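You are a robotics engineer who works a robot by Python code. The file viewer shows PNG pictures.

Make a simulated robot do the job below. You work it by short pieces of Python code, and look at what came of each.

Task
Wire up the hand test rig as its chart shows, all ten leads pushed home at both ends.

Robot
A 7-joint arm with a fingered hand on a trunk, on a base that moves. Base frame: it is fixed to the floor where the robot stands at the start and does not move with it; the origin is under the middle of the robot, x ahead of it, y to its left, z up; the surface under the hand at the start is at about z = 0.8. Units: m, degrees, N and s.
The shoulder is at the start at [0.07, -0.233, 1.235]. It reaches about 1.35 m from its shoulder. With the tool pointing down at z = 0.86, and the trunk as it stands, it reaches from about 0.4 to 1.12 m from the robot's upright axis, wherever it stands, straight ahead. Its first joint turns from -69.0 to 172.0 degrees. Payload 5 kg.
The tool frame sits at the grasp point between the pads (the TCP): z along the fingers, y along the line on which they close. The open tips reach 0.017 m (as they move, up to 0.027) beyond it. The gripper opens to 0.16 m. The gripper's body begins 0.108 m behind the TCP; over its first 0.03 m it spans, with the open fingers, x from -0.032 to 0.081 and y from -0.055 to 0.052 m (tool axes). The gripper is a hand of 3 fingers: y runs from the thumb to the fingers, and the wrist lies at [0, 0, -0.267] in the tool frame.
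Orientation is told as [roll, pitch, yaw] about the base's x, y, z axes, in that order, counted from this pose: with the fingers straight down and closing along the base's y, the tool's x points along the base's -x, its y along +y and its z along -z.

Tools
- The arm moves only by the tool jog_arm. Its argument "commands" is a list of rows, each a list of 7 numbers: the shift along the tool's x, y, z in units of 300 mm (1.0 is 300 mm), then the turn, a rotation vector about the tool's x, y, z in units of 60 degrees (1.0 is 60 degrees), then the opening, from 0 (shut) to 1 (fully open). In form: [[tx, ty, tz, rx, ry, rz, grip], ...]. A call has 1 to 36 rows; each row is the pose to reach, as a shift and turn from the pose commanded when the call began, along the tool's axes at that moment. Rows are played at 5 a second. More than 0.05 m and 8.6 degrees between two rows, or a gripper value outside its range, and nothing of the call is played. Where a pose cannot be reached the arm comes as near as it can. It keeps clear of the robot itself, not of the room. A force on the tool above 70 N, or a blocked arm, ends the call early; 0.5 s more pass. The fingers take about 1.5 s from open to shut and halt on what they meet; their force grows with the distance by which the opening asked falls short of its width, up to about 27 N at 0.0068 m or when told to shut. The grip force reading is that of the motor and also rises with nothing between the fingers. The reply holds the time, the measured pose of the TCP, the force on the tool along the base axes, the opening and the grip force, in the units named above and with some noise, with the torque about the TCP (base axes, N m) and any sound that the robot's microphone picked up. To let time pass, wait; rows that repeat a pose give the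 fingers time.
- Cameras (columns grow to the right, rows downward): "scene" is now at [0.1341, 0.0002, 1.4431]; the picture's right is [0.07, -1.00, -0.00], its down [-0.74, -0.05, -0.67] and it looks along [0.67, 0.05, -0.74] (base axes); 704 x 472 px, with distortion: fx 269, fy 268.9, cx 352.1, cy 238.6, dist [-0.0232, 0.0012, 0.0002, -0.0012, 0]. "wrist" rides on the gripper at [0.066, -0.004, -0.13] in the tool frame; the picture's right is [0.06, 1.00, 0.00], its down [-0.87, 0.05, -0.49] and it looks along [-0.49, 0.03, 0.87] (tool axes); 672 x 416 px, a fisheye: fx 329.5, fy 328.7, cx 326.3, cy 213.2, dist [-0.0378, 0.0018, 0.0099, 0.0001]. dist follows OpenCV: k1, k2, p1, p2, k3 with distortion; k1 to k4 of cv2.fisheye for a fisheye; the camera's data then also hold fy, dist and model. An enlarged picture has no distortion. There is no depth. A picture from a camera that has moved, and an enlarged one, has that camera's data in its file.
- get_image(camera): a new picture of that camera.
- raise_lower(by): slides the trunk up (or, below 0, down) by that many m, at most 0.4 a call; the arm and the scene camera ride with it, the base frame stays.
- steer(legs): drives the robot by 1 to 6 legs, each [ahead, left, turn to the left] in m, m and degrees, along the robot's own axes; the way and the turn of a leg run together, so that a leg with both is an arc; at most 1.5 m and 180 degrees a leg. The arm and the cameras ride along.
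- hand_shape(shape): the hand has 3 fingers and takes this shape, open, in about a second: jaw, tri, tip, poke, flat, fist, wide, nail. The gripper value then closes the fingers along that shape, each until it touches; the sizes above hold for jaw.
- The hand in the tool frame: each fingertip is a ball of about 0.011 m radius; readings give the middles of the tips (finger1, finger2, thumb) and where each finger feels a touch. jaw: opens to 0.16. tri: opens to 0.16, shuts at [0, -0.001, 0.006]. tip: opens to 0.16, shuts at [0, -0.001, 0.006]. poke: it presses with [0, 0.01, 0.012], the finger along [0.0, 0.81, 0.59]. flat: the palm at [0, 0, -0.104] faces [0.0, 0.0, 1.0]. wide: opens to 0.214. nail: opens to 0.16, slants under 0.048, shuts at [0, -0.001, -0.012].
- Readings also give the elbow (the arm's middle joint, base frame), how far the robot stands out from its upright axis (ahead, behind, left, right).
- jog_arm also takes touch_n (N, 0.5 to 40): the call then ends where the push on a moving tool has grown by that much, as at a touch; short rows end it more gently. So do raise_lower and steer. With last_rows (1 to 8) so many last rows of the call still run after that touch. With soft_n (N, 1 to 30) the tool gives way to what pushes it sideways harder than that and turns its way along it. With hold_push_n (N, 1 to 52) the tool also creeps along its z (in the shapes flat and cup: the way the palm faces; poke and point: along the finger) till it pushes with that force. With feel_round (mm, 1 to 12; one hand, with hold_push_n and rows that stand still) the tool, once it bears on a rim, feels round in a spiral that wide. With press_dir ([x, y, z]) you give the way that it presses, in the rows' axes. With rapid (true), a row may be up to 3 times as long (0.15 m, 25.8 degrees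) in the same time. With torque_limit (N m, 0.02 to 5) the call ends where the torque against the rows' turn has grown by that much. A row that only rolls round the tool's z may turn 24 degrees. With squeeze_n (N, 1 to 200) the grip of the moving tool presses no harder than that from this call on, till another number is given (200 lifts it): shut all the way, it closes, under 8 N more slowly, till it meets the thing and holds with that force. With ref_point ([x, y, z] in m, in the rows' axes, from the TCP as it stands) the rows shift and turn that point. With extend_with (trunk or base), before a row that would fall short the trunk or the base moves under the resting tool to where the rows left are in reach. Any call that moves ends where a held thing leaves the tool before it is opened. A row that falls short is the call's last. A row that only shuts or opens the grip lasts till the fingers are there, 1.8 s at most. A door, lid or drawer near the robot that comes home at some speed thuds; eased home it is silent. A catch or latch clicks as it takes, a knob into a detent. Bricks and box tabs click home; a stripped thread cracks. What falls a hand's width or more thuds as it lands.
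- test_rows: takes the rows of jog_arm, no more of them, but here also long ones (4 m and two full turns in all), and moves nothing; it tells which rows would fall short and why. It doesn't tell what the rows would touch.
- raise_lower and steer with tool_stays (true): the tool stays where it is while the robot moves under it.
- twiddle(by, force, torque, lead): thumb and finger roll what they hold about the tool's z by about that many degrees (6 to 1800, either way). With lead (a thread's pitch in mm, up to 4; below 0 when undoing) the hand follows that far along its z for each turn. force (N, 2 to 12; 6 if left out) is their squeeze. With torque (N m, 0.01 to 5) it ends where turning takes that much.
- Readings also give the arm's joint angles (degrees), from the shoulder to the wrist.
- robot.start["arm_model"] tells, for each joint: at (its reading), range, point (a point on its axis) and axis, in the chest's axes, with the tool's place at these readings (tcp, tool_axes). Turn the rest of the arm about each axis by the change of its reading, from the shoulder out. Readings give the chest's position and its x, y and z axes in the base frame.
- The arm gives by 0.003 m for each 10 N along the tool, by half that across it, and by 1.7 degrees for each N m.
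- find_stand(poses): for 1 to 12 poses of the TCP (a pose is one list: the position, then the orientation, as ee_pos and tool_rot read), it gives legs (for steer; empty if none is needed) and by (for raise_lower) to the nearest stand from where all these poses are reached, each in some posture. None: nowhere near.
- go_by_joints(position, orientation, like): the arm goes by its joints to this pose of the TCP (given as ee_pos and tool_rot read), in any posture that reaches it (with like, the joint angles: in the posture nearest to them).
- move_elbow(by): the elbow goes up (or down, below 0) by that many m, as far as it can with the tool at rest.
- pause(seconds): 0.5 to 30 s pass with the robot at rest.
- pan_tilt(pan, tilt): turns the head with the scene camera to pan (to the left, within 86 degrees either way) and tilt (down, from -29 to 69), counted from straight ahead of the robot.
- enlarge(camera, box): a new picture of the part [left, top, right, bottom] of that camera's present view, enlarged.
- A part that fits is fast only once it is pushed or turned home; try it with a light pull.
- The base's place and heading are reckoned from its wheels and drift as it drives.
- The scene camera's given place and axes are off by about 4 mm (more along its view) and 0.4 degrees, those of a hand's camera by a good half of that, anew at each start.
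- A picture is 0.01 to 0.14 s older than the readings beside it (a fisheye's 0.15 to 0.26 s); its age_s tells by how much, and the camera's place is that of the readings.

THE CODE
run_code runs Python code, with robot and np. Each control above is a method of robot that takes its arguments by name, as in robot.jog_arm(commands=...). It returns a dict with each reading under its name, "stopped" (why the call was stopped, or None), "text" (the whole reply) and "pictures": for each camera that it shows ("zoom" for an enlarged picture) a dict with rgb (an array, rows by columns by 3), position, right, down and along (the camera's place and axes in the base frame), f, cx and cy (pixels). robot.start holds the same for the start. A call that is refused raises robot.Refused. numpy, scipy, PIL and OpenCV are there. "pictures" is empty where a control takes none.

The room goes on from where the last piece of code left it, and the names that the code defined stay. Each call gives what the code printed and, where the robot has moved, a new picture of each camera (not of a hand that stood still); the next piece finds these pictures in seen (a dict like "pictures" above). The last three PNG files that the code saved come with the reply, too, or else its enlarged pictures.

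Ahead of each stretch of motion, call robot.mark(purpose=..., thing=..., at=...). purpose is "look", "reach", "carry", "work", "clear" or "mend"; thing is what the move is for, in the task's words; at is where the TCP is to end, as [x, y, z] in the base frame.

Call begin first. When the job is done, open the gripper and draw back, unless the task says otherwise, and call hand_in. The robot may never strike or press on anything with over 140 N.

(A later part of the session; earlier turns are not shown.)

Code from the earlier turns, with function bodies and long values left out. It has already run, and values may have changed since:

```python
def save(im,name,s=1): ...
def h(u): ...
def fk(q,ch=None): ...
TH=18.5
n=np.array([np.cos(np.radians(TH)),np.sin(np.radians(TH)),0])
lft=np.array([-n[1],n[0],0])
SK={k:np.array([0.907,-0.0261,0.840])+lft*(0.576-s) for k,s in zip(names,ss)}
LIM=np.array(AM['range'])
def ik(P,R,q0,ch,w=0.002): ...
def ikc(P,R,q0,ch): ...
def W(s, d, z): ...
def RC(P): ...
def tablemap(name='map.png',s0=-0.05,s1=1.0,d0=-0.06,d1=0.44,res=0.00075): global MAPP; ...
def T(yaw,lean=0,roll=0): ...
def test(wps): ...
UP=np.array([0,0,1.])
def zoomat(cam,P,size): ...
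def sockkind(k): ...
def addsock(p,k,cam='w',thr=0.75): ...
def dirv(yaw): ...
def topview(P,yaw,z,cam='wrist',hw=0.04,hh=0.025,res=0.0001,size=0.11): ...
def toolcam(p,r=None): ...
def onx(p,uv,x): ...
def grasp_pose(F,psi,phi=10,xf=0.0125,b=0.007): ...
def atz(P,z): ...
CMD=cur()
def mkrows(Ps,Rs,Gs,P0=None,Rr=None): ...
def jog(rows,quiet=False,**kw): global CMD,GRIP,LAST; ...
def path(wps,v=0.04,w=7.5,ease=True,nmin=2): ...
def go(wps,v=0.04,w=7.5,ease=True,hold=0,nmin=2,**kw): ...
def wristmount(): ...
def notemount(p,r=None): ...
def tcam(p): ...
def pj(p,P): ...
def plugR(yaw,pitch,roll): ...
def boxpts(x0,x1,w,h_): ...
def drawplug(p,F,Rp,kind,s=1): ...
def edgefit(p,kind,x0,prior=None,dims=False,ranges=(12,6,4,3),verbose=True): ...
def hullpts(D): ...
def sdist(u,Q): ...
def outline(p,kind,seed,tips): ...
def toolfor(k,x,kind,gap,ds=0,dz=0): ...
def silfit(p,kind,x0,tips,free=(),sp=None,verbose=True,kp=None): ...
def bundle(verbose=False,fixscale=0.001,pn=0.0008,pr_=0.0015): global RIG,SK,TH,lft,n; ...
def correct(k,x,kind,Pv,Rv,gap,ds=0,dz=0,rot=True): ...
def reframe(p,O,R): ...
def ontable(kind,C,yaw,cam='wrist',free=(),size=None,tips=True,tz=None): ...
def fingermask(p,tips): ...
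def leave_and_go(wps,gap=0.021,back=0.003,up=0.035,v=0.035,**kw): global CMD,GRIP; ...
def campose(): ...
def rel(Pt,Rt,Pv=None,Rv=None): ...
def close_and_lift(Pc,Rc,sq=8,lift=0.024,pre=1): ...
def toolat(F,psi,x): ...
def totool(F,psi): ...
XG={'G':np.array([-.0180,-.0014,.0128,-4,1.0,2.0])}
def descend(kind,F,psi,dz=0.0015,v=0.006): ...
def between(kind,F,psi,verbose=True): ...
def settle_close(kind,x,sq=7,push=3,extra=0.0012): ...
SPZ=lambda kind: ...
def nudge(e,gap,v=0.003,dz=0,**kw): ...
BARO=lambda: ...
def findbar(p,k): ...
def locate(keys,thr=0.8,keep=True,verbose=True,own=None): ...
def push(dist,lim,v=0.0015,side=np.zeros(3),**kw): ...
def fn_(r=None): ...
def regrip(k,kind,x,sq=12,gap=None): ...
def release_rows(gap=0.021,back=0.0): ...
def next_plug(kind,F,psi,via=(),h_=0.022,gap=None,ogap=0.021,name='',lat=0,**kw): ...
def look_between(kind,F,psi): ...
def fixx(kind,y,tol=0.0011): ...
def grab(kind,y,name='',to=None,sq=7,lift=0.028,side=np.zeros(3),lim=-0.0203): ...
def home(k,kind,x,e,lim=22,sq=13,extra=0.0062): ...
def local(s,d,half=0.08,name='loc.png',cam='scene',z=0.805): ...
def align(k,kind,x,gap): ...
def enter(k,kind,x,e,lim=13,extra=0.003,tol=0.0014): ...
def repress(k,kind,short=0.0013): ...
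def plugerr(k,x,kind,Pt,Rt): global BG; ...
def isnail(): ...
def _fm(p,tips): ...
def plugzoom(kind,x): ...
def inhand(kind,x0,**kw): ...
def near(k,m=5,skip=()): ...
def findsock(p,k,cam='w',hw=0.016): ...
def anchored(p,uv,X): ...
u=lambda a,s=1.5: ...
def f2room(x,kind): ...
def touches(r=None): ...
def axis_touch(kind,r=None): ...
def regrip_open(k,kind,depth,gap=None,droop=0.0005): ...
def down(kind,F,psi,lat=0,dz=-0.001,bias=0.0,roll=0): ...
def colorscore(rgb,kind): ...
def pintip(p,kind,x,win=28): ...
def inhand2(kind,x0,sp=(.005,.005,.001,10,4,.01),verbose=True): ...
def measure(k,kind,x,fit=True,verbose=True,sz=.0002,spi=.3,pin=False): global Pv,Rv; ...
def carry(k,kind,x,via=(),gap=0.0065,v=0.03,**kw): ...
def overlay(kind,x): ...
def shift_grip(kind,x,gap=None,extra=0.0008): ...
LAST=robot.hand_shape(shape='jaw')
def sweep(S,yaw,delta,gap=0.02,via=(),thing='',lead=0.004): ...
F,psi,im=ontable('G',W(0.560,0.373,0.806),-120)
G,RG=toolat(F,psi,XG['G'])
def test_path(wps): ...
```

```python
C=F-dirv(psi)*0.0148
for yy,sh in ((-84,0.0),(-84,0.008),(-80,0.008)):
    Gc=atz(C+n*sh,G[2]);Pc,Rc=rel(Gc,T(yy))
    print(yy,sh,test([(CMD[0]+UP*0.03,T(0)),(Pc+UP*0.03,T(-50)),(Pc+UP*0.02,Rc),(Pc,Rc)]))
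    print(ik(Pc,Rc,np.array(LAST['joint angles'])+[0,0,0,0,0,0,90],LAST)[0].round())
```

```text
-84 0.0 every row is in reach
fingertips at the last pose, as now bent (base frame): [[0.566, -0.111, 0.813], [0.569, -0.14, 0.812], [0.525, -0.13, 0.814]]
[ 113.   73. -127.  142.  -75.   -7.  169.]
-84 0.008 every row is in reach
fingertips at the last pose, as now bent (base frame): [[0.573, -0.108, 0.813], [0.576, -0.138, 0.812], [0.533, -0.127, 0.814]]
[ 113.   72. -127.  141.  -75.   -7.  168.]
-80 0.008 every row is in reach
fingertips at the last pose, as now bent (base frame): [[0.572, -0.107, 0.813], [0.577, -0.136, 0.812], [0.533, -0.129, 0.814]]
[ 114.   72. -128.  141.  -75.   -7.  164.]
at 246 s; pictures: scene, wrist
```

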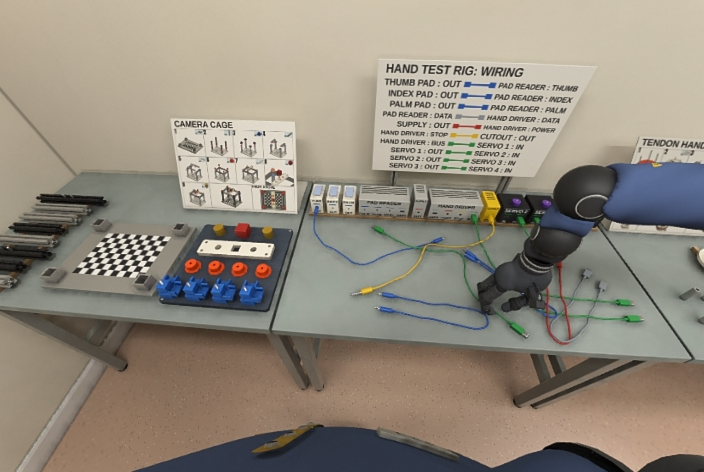

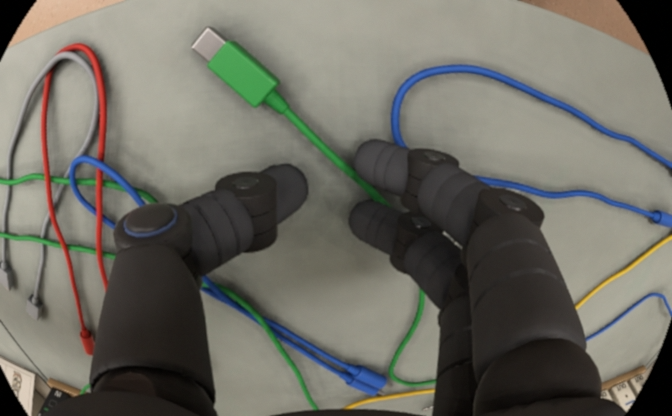

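```python
yy=-83;Gc=atz(C+np.cross(UP,dirv(yy))*0.008,0.8195);Pc,Rc=rel(Gc,T(yy))
robot.mark(purpose='mend',thing='green lead plug',at=list(Gc))
go([(CMD[0]+UP*0.025,T(10),0.022,0.012),(Pc+UP*0.035+n*0.01,T(-55),0.045),(Pc+UP*0.02,Rc,0.05),(Pc+UP*0.007,Rc,0.05,0.008)],v=0.02)
print(totool(*ontable('G',C,psi)[:2]))
go([(Pc-UP*0.003,Rc,None,0.003)],ease=False,touch_n=2)
Pc=CMD[0]+UP*0.0006
jog(mkrows([Pc]*5,[CMD[1]]*5,np.array([0.042,0.034,0.027,0.021,0.0175])/.16))
y,im=inhand('G',[-0.015,-0.002,0.0135,-10,0,0],sp=[.008,.008,.0004,20,.5,.5]);save(im,'a.png')
```

```text
t 249.9 rig [0.5615 0.367  0.8243] rpy [-0.2, 0.4, -82.8] F(s,-d,z) [ 0.3  0.  -0.1] T [-0.01, 0.0, -0.02] gap 0.0469 gf 0.0 q [114, 72, -127, 142, -76, -6, 168] stop None
    fingertips: [[0.015, 0.0352, 0.0072], [-0.0148, 0.0346, 0.0076], [0.0002, -0.0374, 0.0056]]
    joints allow a turn about the tool's z of: [0.0, -340.0]
    meas-cmd mm (s,d,z) [ 0.9 -0.4 -2.4] rot [0.16 0.3  0.44]
G wrist F rig [0.5704 0.3855 0.8065] yaw -123.0 []
[ -0.0107  -0.0158   0.0186 -40.1221  -0.1088   0.4003]
t 251.3 rig [0.5601 0.3655 0.8191] rpy [-0.1, 0.4, -82.8] F(s,-d,z) [-0.3 -0.4  0.4] T [0.0, -0.01, 0.01] gap 0.0476 gf 0.0 q [114, 72, -127, 142, -75, -7, 167] stop stopped in row 4: the force on the tool changed by as much as was asked; the commanded pose now lies on the row's line, as far along as the tool got
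    fingertips: [[0.015, 0.0352, 0.0072], [-0.0148, 0.0346, 0.0076], [0.0002, -0.0374, 0.0056]]
    joints allow a turn about the tool's z of: [0.0, -340.0]
    stopped in row 4: the force on the tool changed by as much as was asked; the commanded pose now lies on the row's line, as far along as the tool got
    meas-cmd mm (s,d,z) [-0.5 -1.9  0. ] rot [0.17 0.2  0.44]
t 254.6 rig [0.5588 0.3667 0.8204] rpy [-0.1, 0.4, -82.8] F(s,-d,z) [0.9 1.  0.8] T [0.02, -0.05, -0.03] gap 0.018 gf 0.2 q [114, 72, -127, 142, -75, -7, 168] stop None
    mean force: [0.04, -0.1, 0.11]
    fingertips: [[0.0156, 0.0168, 0.0049], [-0.0149, 0.0151, 0.0054], [-0.0003, -0.0164, 0.0022]]
    joints allow a turn about the tool's z of: [0.0, -340.0]
    meas-cmd mm (s,d,z) [-1.8 -0.7  0.7] rot [0.17 0.2  0.44]
fit F mm [-22.37  -5.36  13.73] ypr [-19.5   0.   -0.1] sd [0.2  0.07 0.31 0.21 0.48 0.39] n 122 med px 0.14 {}
at 255 s; pictures: scene, wrist, a.png
```

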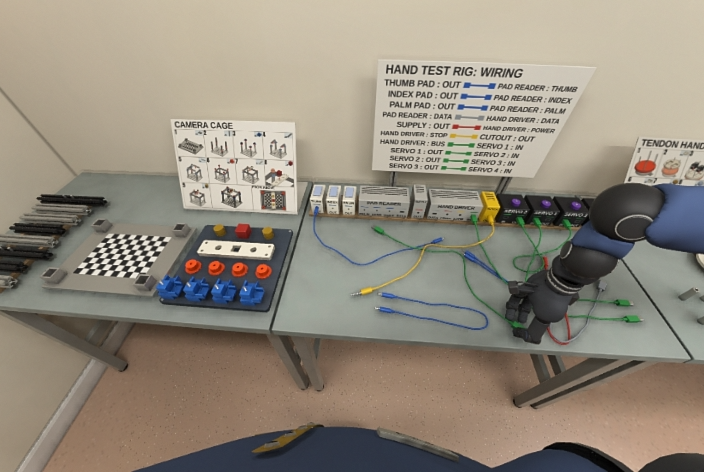

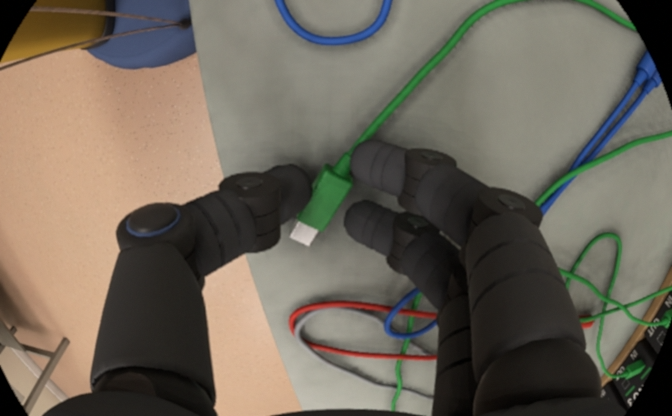

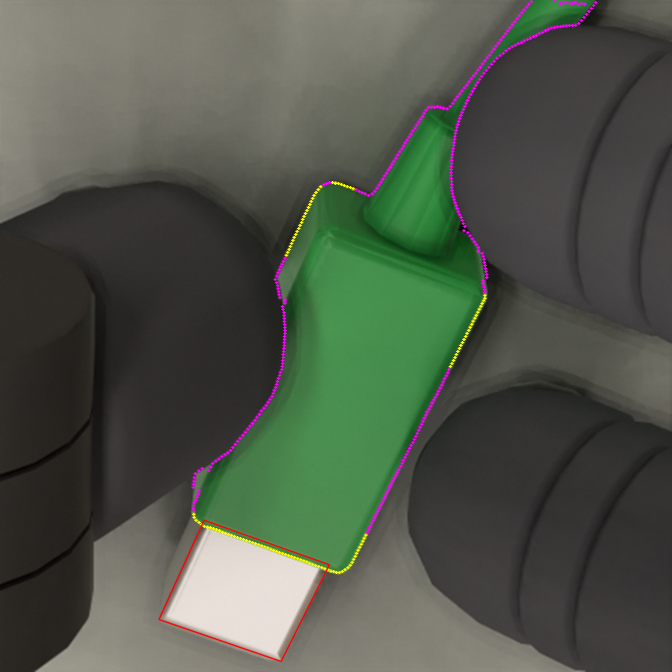

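```python
R=CMD[1];Pc=CMD[0]+R@np.array([-0.0085,0,0])
jog(mkrows([CMD[0],CMD[0]+(Pc-CMD[0])*0.5,Pc,Pc-UP*0.001],[R]*4,[0.028/.16]*4))
y,im=inhand('G',[-0.014,-0.005,0.0135,-20,0,0],sp=[.008,.008,.0004,20,.5,.5]);save(im,'a.png')
```

```text
t 256.3 rig [0.5694 0.3686 0.819 ] rpy [-0.1, 0.4, -82.8] F(s,-d,z) [ 0.3 -0.8  0.1] T [-0.01, -0.01, 0.0] gap 0.0267 gf 0.0 q [114, 73, -127, 142, -76, -7, 166] stop None
    fingertips: [[0.0148, 0.0247, 0.0074], [-0.0153, 0.0237, 0.0055], [-0.0003, -0.0263, 0.0051]]
    joints allow a turn about the tool's z of: [0.0, -330.0]
    meas-cmd mm (s,d,z) [ 0.4 -0.3  0.3] rot [0.17 0.2  0.44]
fit F mm [-9.34 -9.57 13.81] ypr [-38.   -0.1  -0.1] sd [0.14 0.05 0.27 0.19 0.47 0.37] n 205 med px 0.17 {}
at 256 s; pictures: scene, wrist, a.png
```

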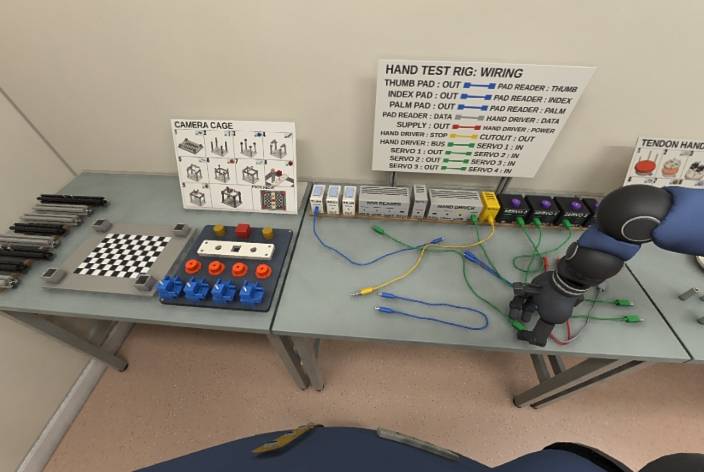

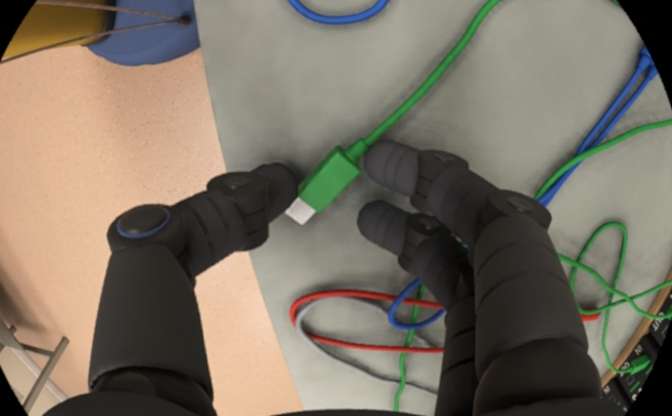

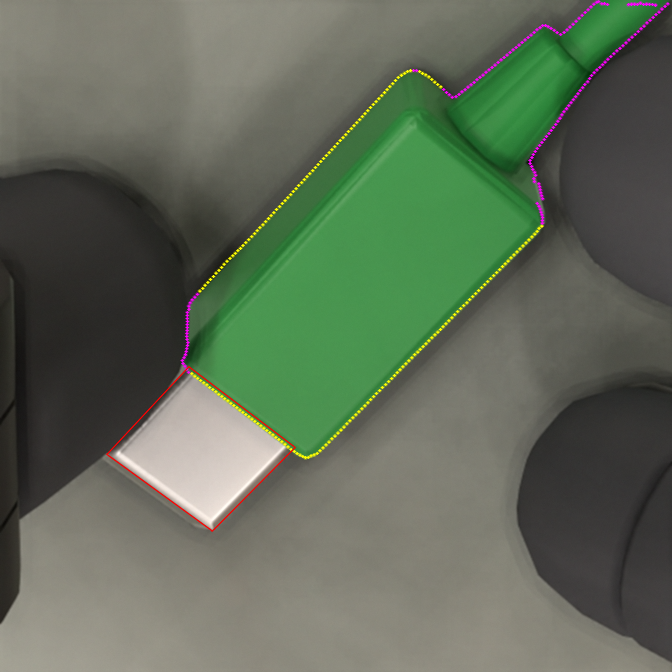

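```python
Pc=CMD[0]+n*0.044-lft*0.003+UP*0.0003
go([(Pc,T(-84.5),None,0.005)],ease=False,touch_n=5)
y,im=inhand('G',[-0.014,-0.005,0.0135,-18,0,0],sp=[.012,.008,.0004,25,.5,.5]);save(im,'a.png')
```

```text
t 258.5 rig [0.5709 0.326  0.8181] rpy [-0.2, 0.3, -84.2] F(s,-d,z) [ 0.4 -1.2 -0.2] T [0.02, 0.03, -0.01] gap 0.0268 gf 0.1 q [112, 71, -125, 137, -75, -5, 165] stop None
    fingertips: [[0.0148, 0.0247, 0.0074], [-0.0153, 0.0237, 0.0055], [-0.0003, -0.0263, 0.0051]]
    joints allow a turn about the tool's z of: [0.0, -330.0]
    meas-cmd mm (s,d,z) [-1.2  1.1 -0.9] rot [0.28 0.23 0.3 ]
fit F mm [-11.97  -9.11  13.52] ypr [-26.5  -0.    0. ] sd [0.28 0.16 0.38 0.48 0.5  0.48] n 29 med px 1.96 {}
at 258 s; pictures: scene, wrist, a.png
```

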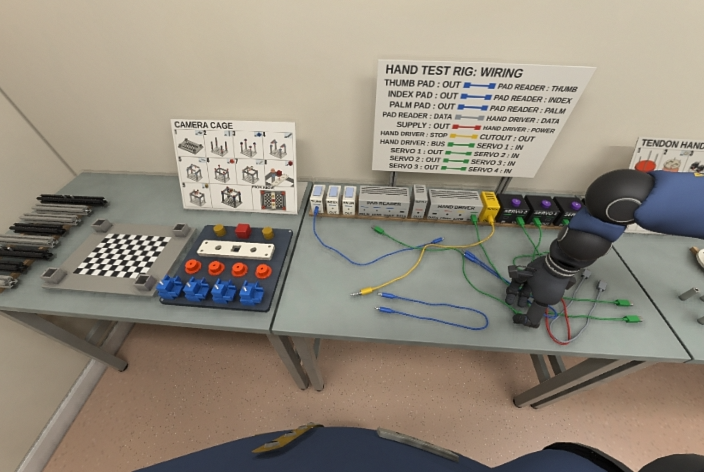

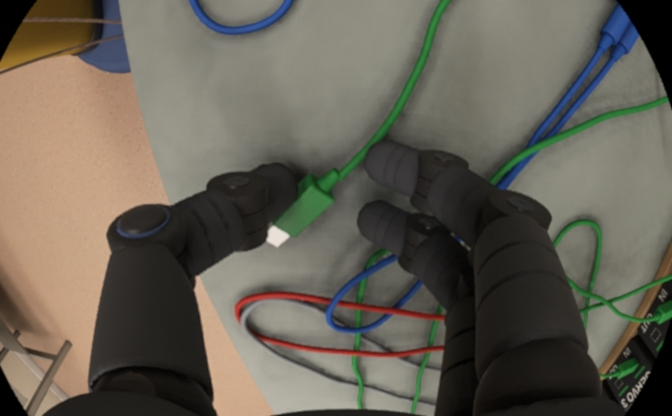

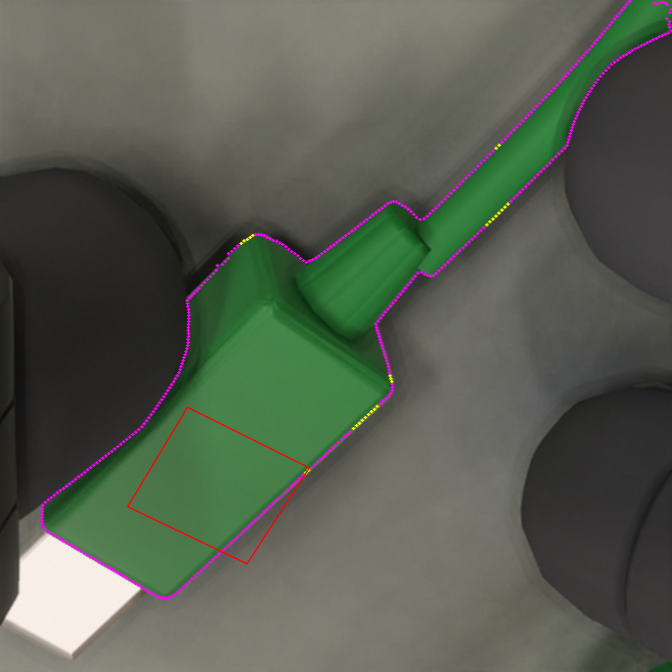

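```python
Pv,Rv=campose();C=Pv+Rv@np.array([-0.015,-0.012,0.012])
a=zoomat('wrist',C,0.075);b=zoomat('scene',C,0.13);save(a,'a.png');save(b,'b.png')
for roll in (0,45,-45,90):
    y,im=silfit(tcam(a),'G',[-0.027,-0.021,0.012,-38,0,roll],LAST['fingertips'],sp=[.01,.01,.002,20,5,30])
```

```text
fit F mm [-23.65 -21.92  13.08] ypr [-39.1   2.8 -10. ] sd [0.39 0.14 0.51 0.48 1.32 1.55] n 122 med px 0.17 {}
fit F mm [-23.82 -22.09  13.09] ypr [-40.    0.3  55.7] sd [0.34 0.17 0.62 0.64 1.65 3.  ] n 101 med px 0.21 {}
fit F mm [-23.67 -21.93  13.11] ypr [-39.1   2.7 -10.1] sd [0.39 0.14 0.5  0.48 1.32 1.55] n 122 med px 0.15 {}
fit F mm [-23.82 -22.    13.27] ypr [-39.6   1.5  58. ] sd [0.34 0.18 0.57 0.59 1.5  2.45] n 102 med px 0.19 {}
at 258 s; pictures: a.png, b.png
```

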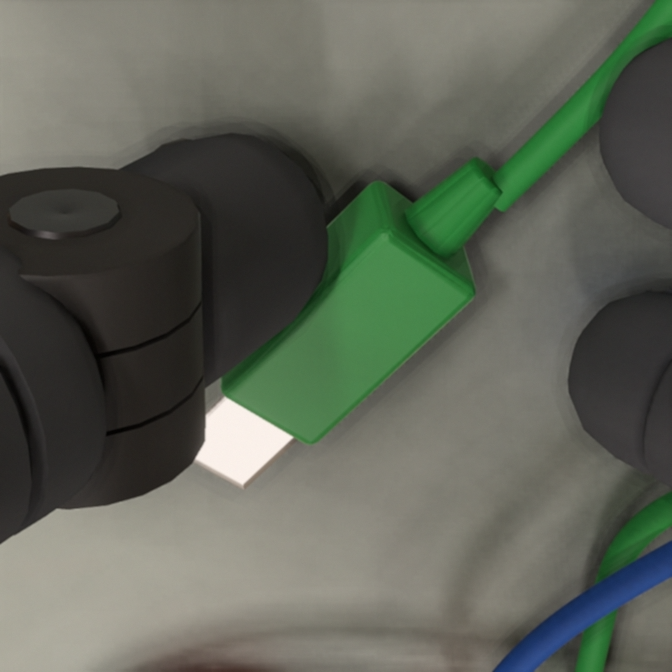

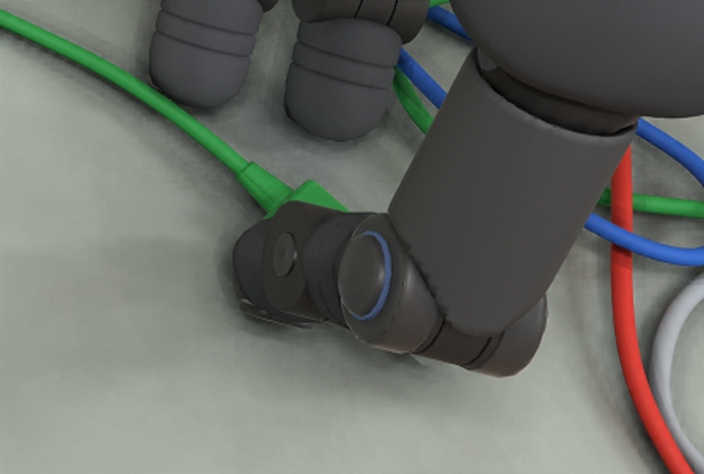

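```python
P=W(0.575,0.335,0.8195);q=np.array(LAST['joint angles'],float)
for yy in range(-84,-125,-5):
    q,ep,er=ik(P,T(yy),q,LAST);print(yy,q.round(),round(ep*1000,1),round(er,1),RC(fk(q,LAST)[2][3]).round(2))
rng=np.random.default_rng(0);sol=[]
for i in range(60):
    q,ep,er=ikc(P,T(-117),LIM[:,0]+rng.random(7)*(LIM[:,1]-LIM[:,0]),LAST)
    if ep<.001 and er<.5 and not any(np.abs(q-s).max()<15 for s in sol): sol.append(q);print(q.round(),RC(fk(q,LAST)[2][3]).round(2))
```

```text
-84 [ 112.   72. -126.  137.  -75.   -6.  164.] 0.0 0.0 [0.93 0.54 1.29]
-89 [ 112.   72. -126.  137.  -75.   -6.  169.] 0.0 0.0 [0.93 0.54 1.29]
-94 [ 88.  75. -97. 137. -84.  -6. 172.] 1.5 1.0 [0.94 0.56 1.22]
-99 [ 81.  77. -89. 136. -84.  -5. 172.] 5.8 4.0 [0.95 0.58 1.21]
-104 [ 72.  79. -78. 135. -84.  -4. 172.] 10.2 7.0 [0.95 0.59 1.19]
-109 [ 59.  80. -65. 134. -84.  -4. 172.] 14.6 10.0 [0.95 0.61 1.18]
-114 [ 44.  80. -48. 133. -84.  -3. 172.] 19.0 13.1 [0.96 0.63 1.16]
-119 [ 28.  80. -31. 133. -84.  -3. 172.] 23.5 16.2 [0.96 0.65 1.14]
-124 [ 13.  79. -16. 132. -84.  -3. 172.] 27.9 19.3 [0.96 0.67 1.12]
[ 121.  -14.  137.  137.   43.   -3. -155.] [0.3  0.25 1.49]
[ -42.  125.   15.  137.  -50.   -4. -162.] [0.86 0.49 1.46]
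[ 109.   73. -121.  137.  -77.   -6. -163.] [0.93 0.54 1.28]
at 258 s; pictures: none, as the robot has not moved
```

```python
F,psi,im=ontable('G',W(0.211,0.058,0.806),75,cam='scene');C=F-dirv(psi)*0.0148
yy=TH+32;Gc=atz(C-dirv(psi)*0.002,0.8195)
robot.mark(purpose='reach',thing='green lead plug for SERVO 1 OUT',at=list(Gc))
go([(CMD[0]+UP*0.03,CMD[1],0.03,0.012),(W(0.40,0.21,0.875),T(-15),0.032),(atz(Gc-n*0.02,0.865),T(yy),0.032),(Gc+UP*0.022,T(yy),0.032,0.018)],v=0.035)
F,psi,im=ontable('G',C,psi);save(im,'a.png');tablemap()
Pw,Rw=locate(['rthumb']+near('rthumb',4,skip=['rthumb']));print(RC(Pw))
```

```text
G scene F rig [0.2013 0.0517 0.8065] yaw 70.3 []
t 264.4 rig [0.2137 0.0612 0.8425] rpy [-0.1, 0.0, 49.3] F(s,-d,z) [-0.2  0.2 -0.3] T [-0.01, -0.03, -0.01] gap 0.0303 gf 0.2 q [108, 20, -120, 102, -64, 11, 49] stop None
    fingertips: [[0.0159, 0.0266, 0.0071], [-0.0153, 0.0255, 0.0068], [0.0004, -0.0281, 0.0054]]
    joints allow a turn about the tool's z of: [130.0, -230.0]
    meas-cmd mm (s,d,z) [-1.  -0.6  1. ] rot [-0.07 -0.08 -0.  ]
G wrist F rig [0.1998 0.0519 0.8065] yaw 70.0 []
  seen rthumb bar:rthumb rpalm bar:rpalm supply bar:supply | shift [ 2.1 -1.4  0.1] res 1.0
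[0.2166 0.0587 0.8446]
at 264 s; pictures: scene, wrist, a.png, map.png
```

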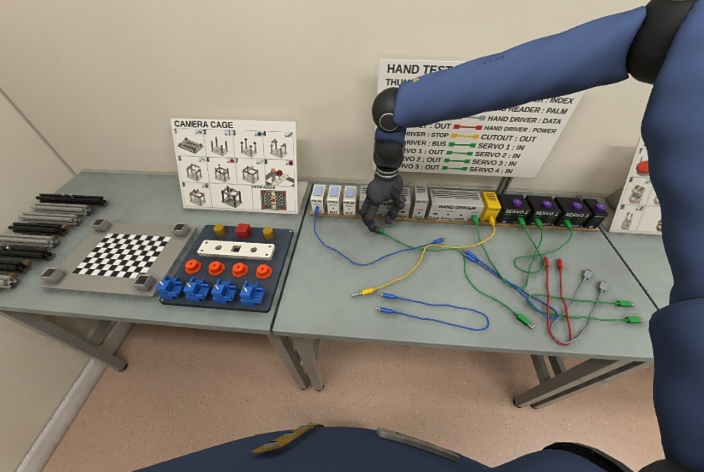

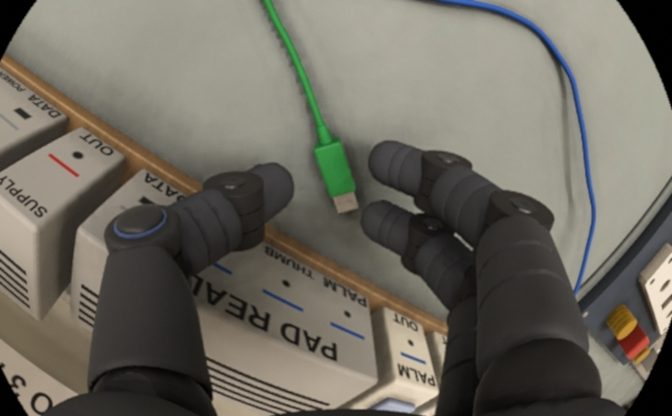

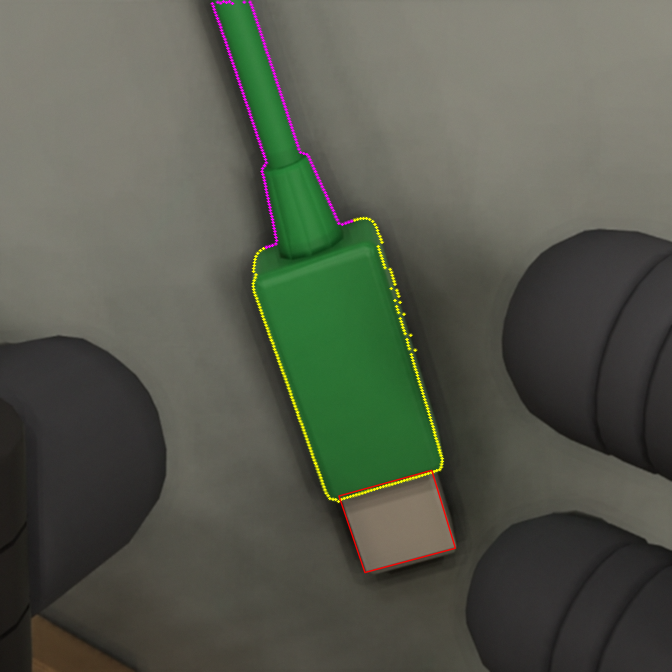

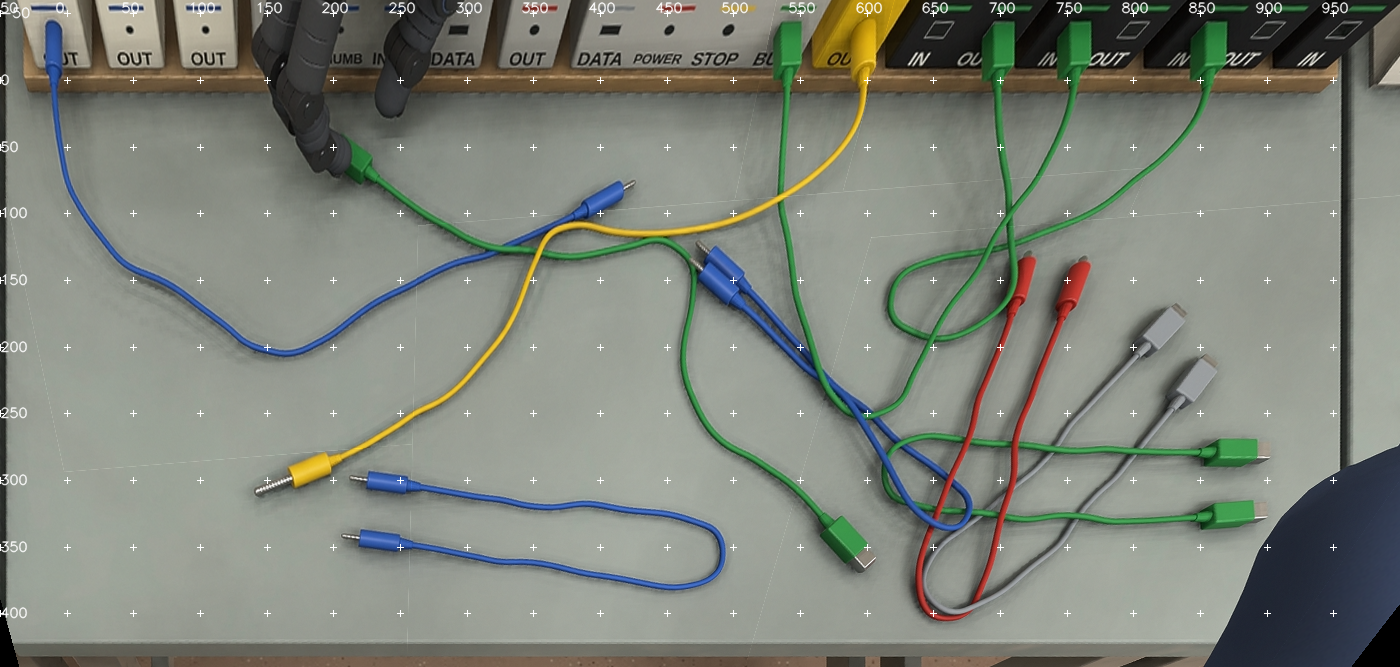

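```python
xt=np.array([-0.0182,0.0028,0.0133,psi-(TH+38),1,1])
G,RG=toolat(F,psi,xt);Pc,Rc=rel(G,RG);print(RC(G))
go([(Pc+UP*0.008,Rc,0.027,0.005),(Pc-UP*0.002,Rc,None,0.003)],ease=False,touch_n=2.5)
y,im=inhand('G',xt,sp=[.005,.005,.0004,10,.2,.2]);save(im,'a.png')
```

```text
[0.2132 0.0649 0.8195]
t 266.4 rig [0.2112 0.0654 0.8192] rpy [-0.5, -1.0, 55.5] F(s,-d,z) [-0.   0.2  1.3] T [-0.02, 0.04, 0.02] gap 0.0268 gf 0.1 q [107, 20, -121, 103, -62, 8, 43] stop stopped in row 7: the force on the tool changed by as much as was asked; the commanded pose now lies on the row's line, as far along as the tool got
    fingertips: [[0.0151, 0.024, 0.0054], [-0.015, 0.0236, 0.0059], [0.0002, -0.0259, 0.0053]]
    touch: [[0.0213, 0.0227, 0.019], -, -]
    joints allow a turn about the tool's z of: [130.0, -220.0]
    stopped in row 7: the force on the tool changed by as much as was asked; the commanded pose now lies on the row's line, as far along as the tool got
    meas-cmd mm (s,d,z) [-2.5 -0.6  0. ] rot [-0.18  0.12  0.12]
fit F mm [-17.48   3.02  13.62] ypr [14.9  1.1  1.1] sd [0.13 0.03 0.22 0.1  0.2  0.17] n 314 med px 0.40 {}
at 266 s; pictures: scene, wrist, a.png
```

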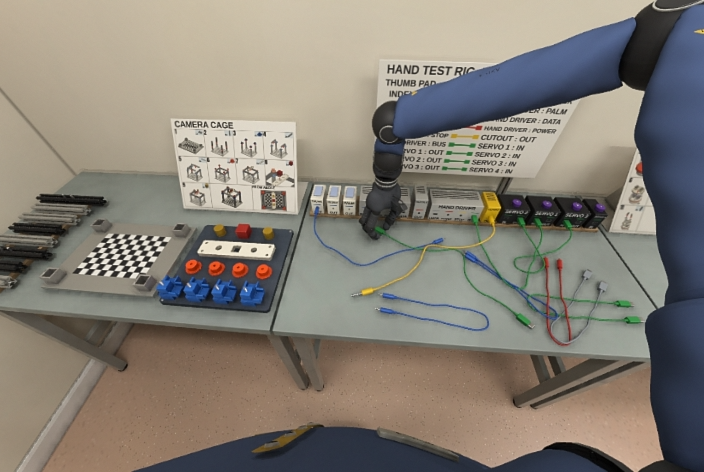

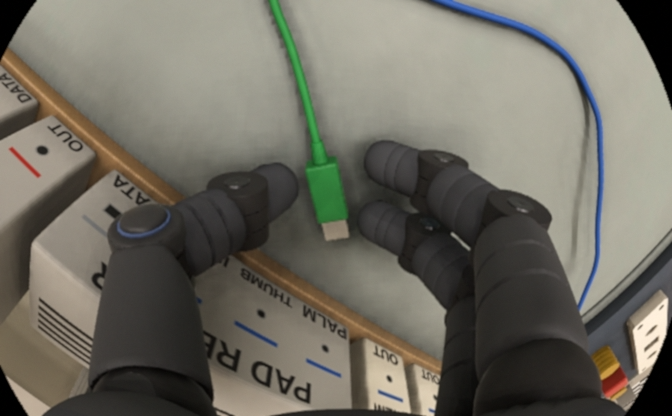

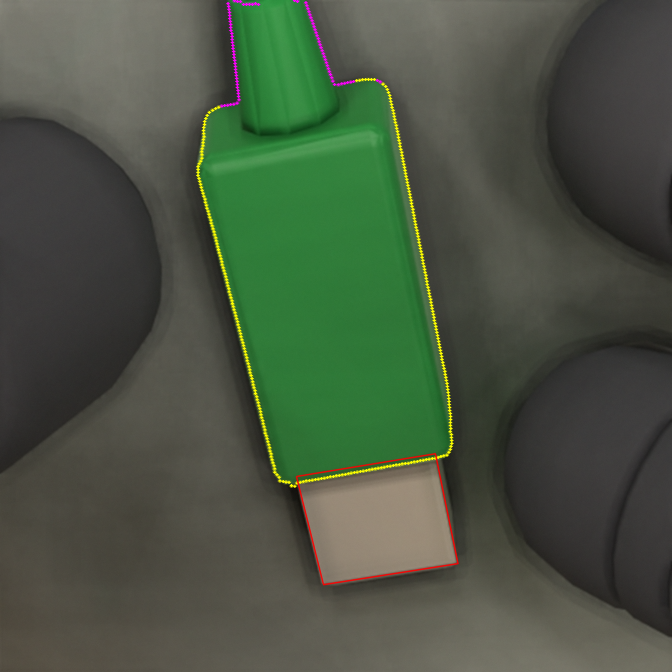

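```python
jog(mkrows([CMD[0]]*2,[CMD[1]]*2,[0,0]),squeeze_n=7,hold_push_n=4)
y0,i0=inhand('G',[-0.0168,-0.0005,0.0133,0,1,1]);save(i0,'a.png')
```

```text
t 268.1 rig [0.2143 0.0655 0.8182] rpy [-0.5, -1.1, 55.5] F(s,-d,z) [-0.   0.9  3. ] T [0.03, 0.06, 0.02] gap 0.0106 gf 6.9 q [107, 20, -121, 103, -62, 8, 43] stop None
    mean force: [0.07, -0.4, 3.47]
    fingertips: [[0.0156, 0.0161, 0.0054], [-0.0149, 0.0172, 0.0068], [-0.0004, -0.016, 0.0056]]
    touch: [[0.016, 0.01, 0.0108], [-0.0137, 0.0092, 0.0094], [0.001, -0.0068, 0.0064]]
    joints allow a turn about the tool's z of: [130.0, -220.0]
    meas-cmd mm (s,d,z) [0. 0. 0.] rot [0. 0. 0.]
fit F mm [-17.57   1.25  13.13] ypr [ 1.1  1.7 -0.4] sd [0.2  0.11 0.33 0.23 0.9  0.78] n 131 med px 0.56 {}
at 268 s; pictures: scene, wrist, a.png
```

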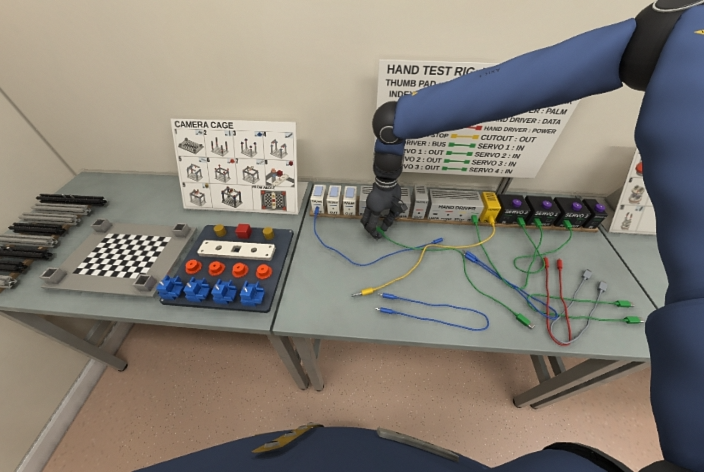

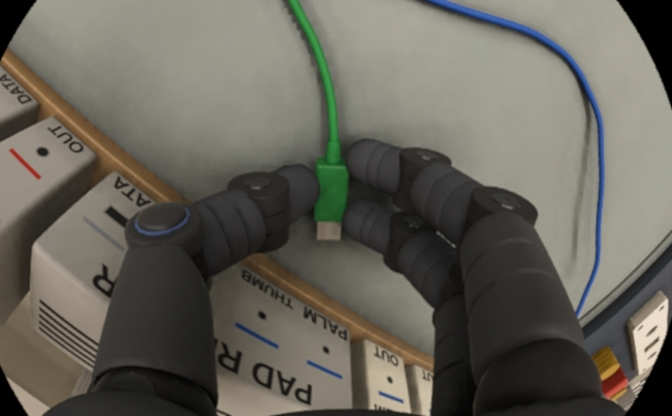

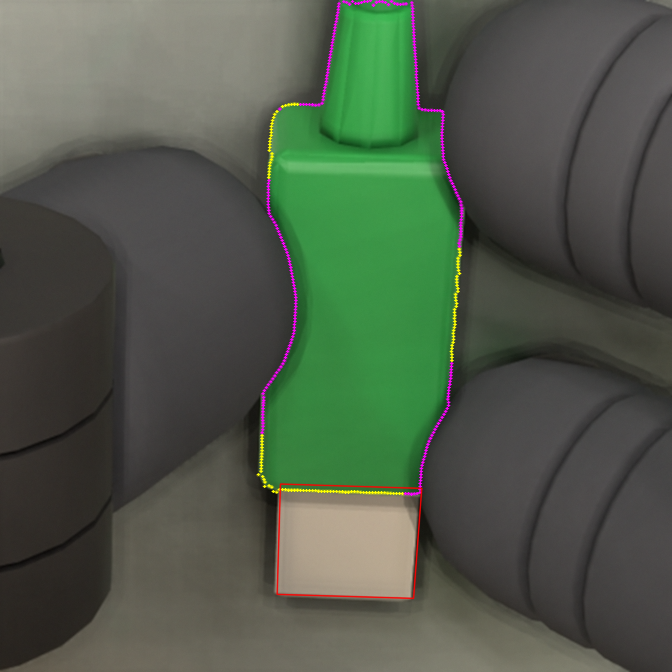

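```python
robot.mark(purpose='carry',thing='green lead plug to SERVO 1 OUT',at=list(SK['s1out']-n*0.035+UP*0.013))
go([(CMD[0]+UP*0.012-n*0.002,CMD[1],None,0.005),(W(0.235,0.085,0.855),T(48),None,0.015),(W(0.48,0.135,0.865),T(20),None,0.028)],v=0.028)
if not LAST['stopped']:
    y1,i1=inhand('G',y0);save(i1,'a.png')
tablemap();None
```

```text
t 271.6 rig [0.4772 0.1354 0.8628] rpy [-0.1, -0.1, 20.2] F(s,-d,z) [-0.3 -0.3 -0.6] T [-0.04, 0.04, -0.01] gap 0.0102 gf 4.7 q [114, 48, -125, 117, -69, 7, 62] stop None
    fingertips: [[0.0156, 0.0161, 0.0054], [-0.0151, 0.016, 0.0057], [0.0002, -0.0162, 0.0045]]
    touch: [[0.0107, 0.0079, 0.007], [-0.0146, 0.0064, 0.0069], [0.0004, -0.0079, 0.0081]]
    joints allow a turn about the tool's z of: [110.0, -230.0]
    meas-cmd mm (s,d,z) [-2.8  0.4 -2.2] rot [-0.06 -0.13  0.2 ]
fit F mm [-17.96   0.45  13.32] ypr [-0.8  2.   5.5] sd [0.22 0.04 0.34 0.14 0.92 0.4 ] n 164 med px 0.30 {}
at 274 s; pictures: scene, wrist, a.png, map.png
```

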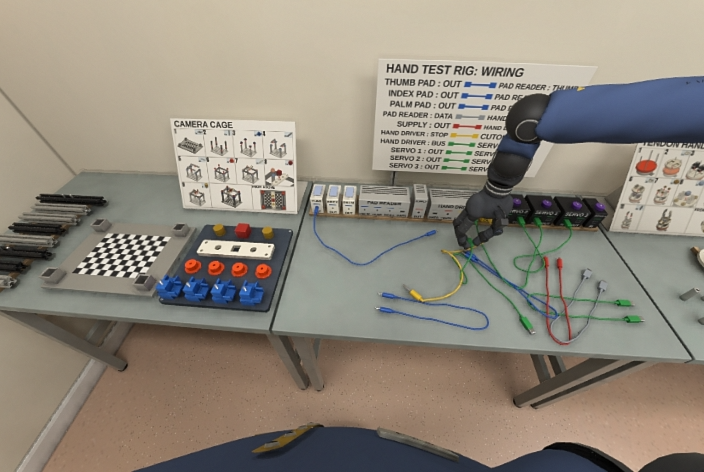

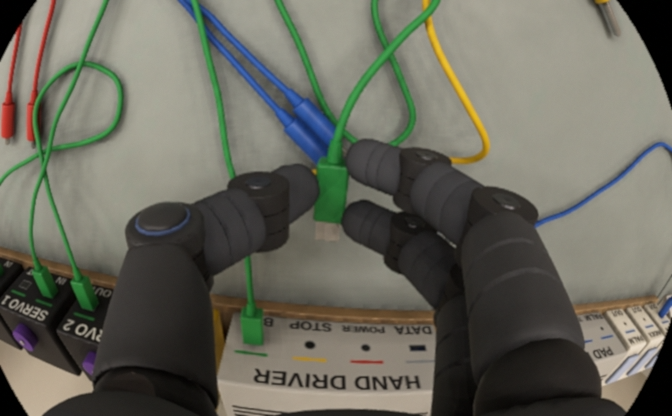

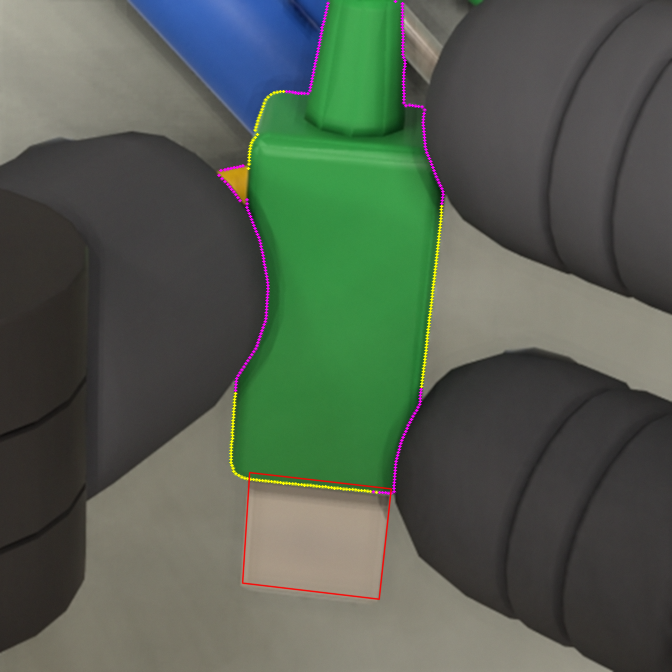

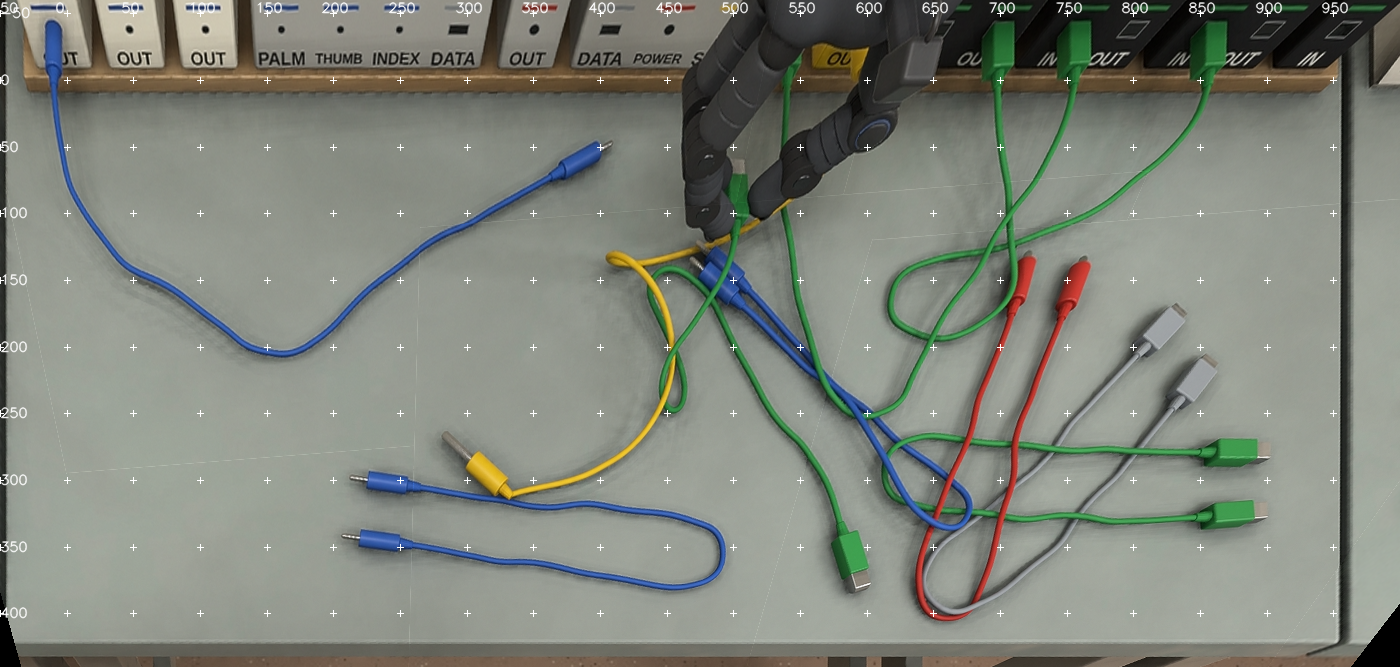

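```python
y2,i1=inhand('G',y1);save(i1,'a.png');save(zoomat('scene',W(0.45,0.19,0.83),0.25),'b.png')
```

```text
fit F mm [-18.23   1.03  13.75] ypr [-0.7  2.   5.9] sd [0.23 0.04 0.34 0.15 0.92 0.41] n 163 med px 0.21 {}
at 279 s; pictures: a.png, b.png
```

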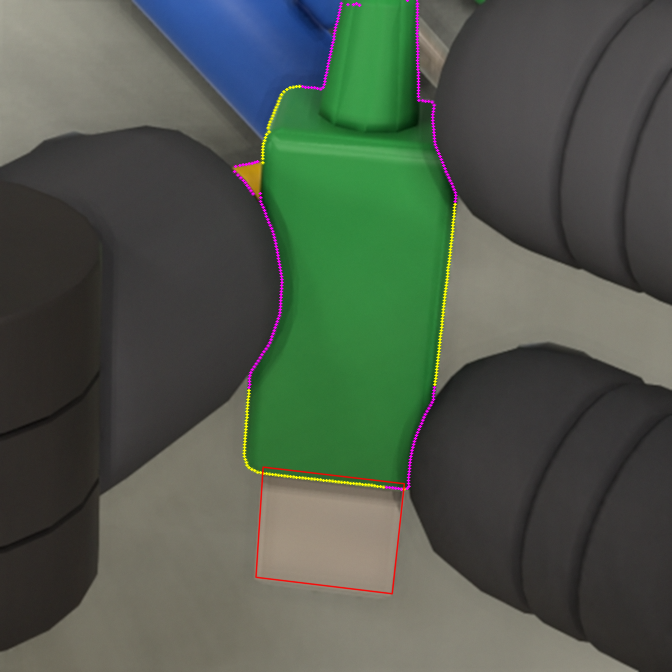

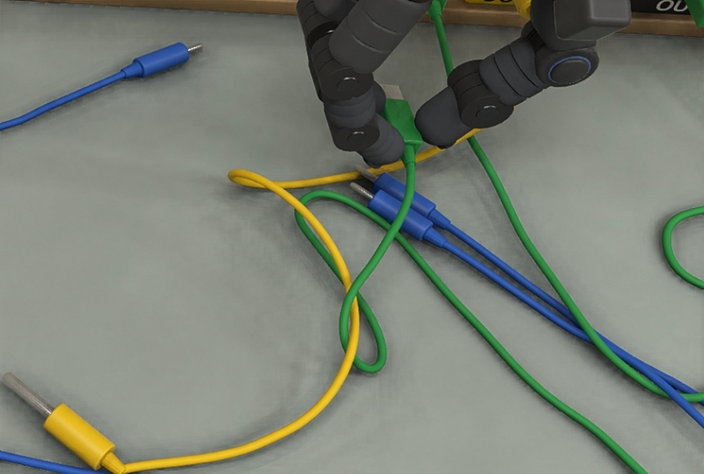

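```python
x,e,im=carry('s1out','G',y2,via=[(W(0.70,0.12,0.868),T(18),None)],v=0.024)
if im is not None: save(im,'a.png')
tablemap();None
```

```text
t 284.9 rig [0.7297 0.101  0.8637] rpy [-1.6, -0.7, 17.9] F(s,-d,z) [0.5 0.5 0.2] T [0.01, -0.01, 0.03] gap 0.0002 gf 1.9 q [119, 63, -131, 101, -73, 8, 35] stop stopped in row 13: the held thing left the tool; the commanded pose is now the measured one
    fingertips: [[0.0152, 0.0103, 0.0063], [-0.015, 0.0111, 0.0065], [0.0004, -0.0088, 0.0054]]
    joints allow a turn about the tool's z of: [140.0, -210.0]
    stopped in row 13: the held thing left the tool; the commanded pose is now the measured one
    meas-cmd mm (s,d,z) [0. 0. 0.] rot [0. 0. 0.]
at 285 s; pictures: scene, wrist, map.png
```

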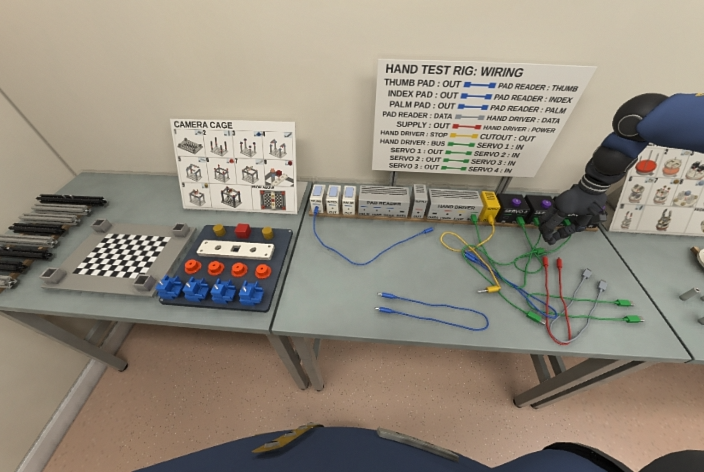

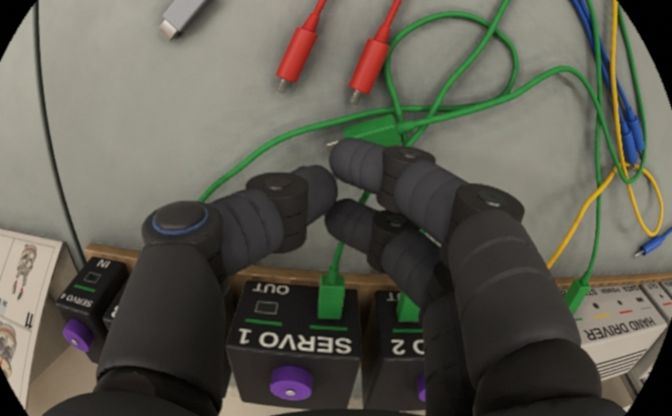

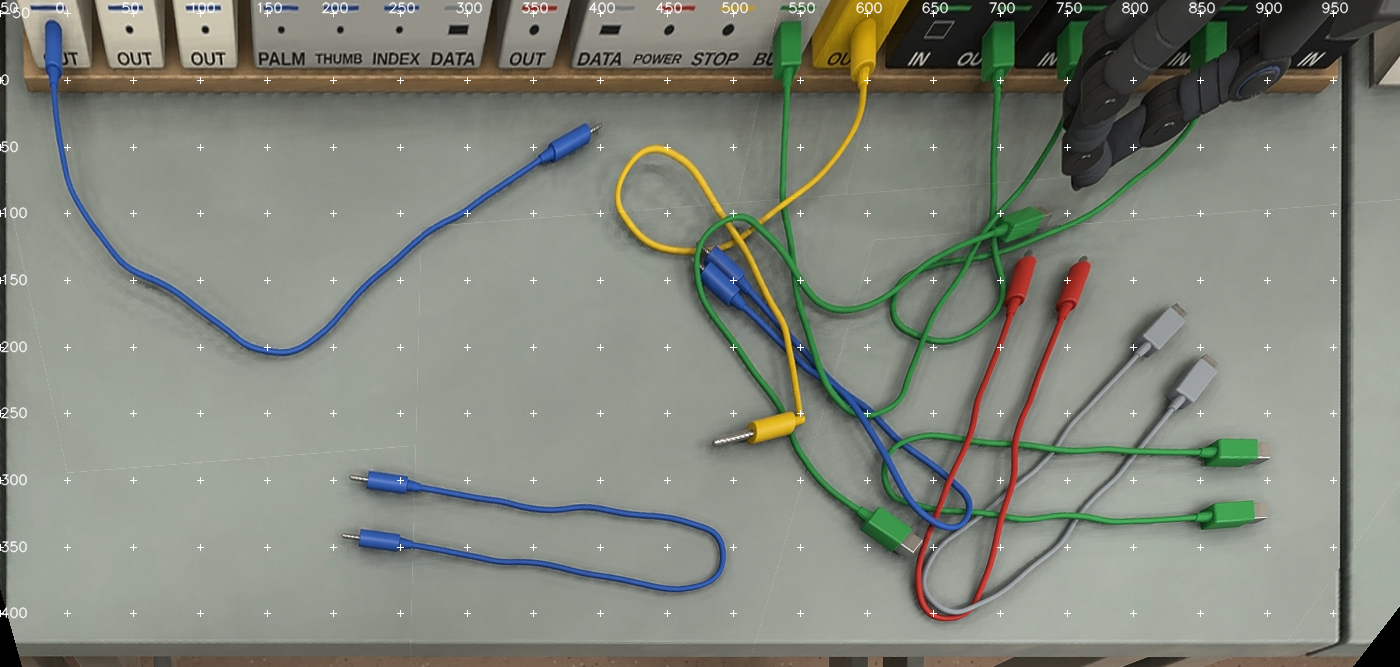

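```python
local(0.70,0.12,0.075,'b.png');local(0.70,0.12,0.075,'c.png',cam='wrist');save(zoomat('scene',W(0.55,0.22,0.81),0.42),'a.png')
```

```text
at 285 s; pictures: b.png, c.png, a.png
```

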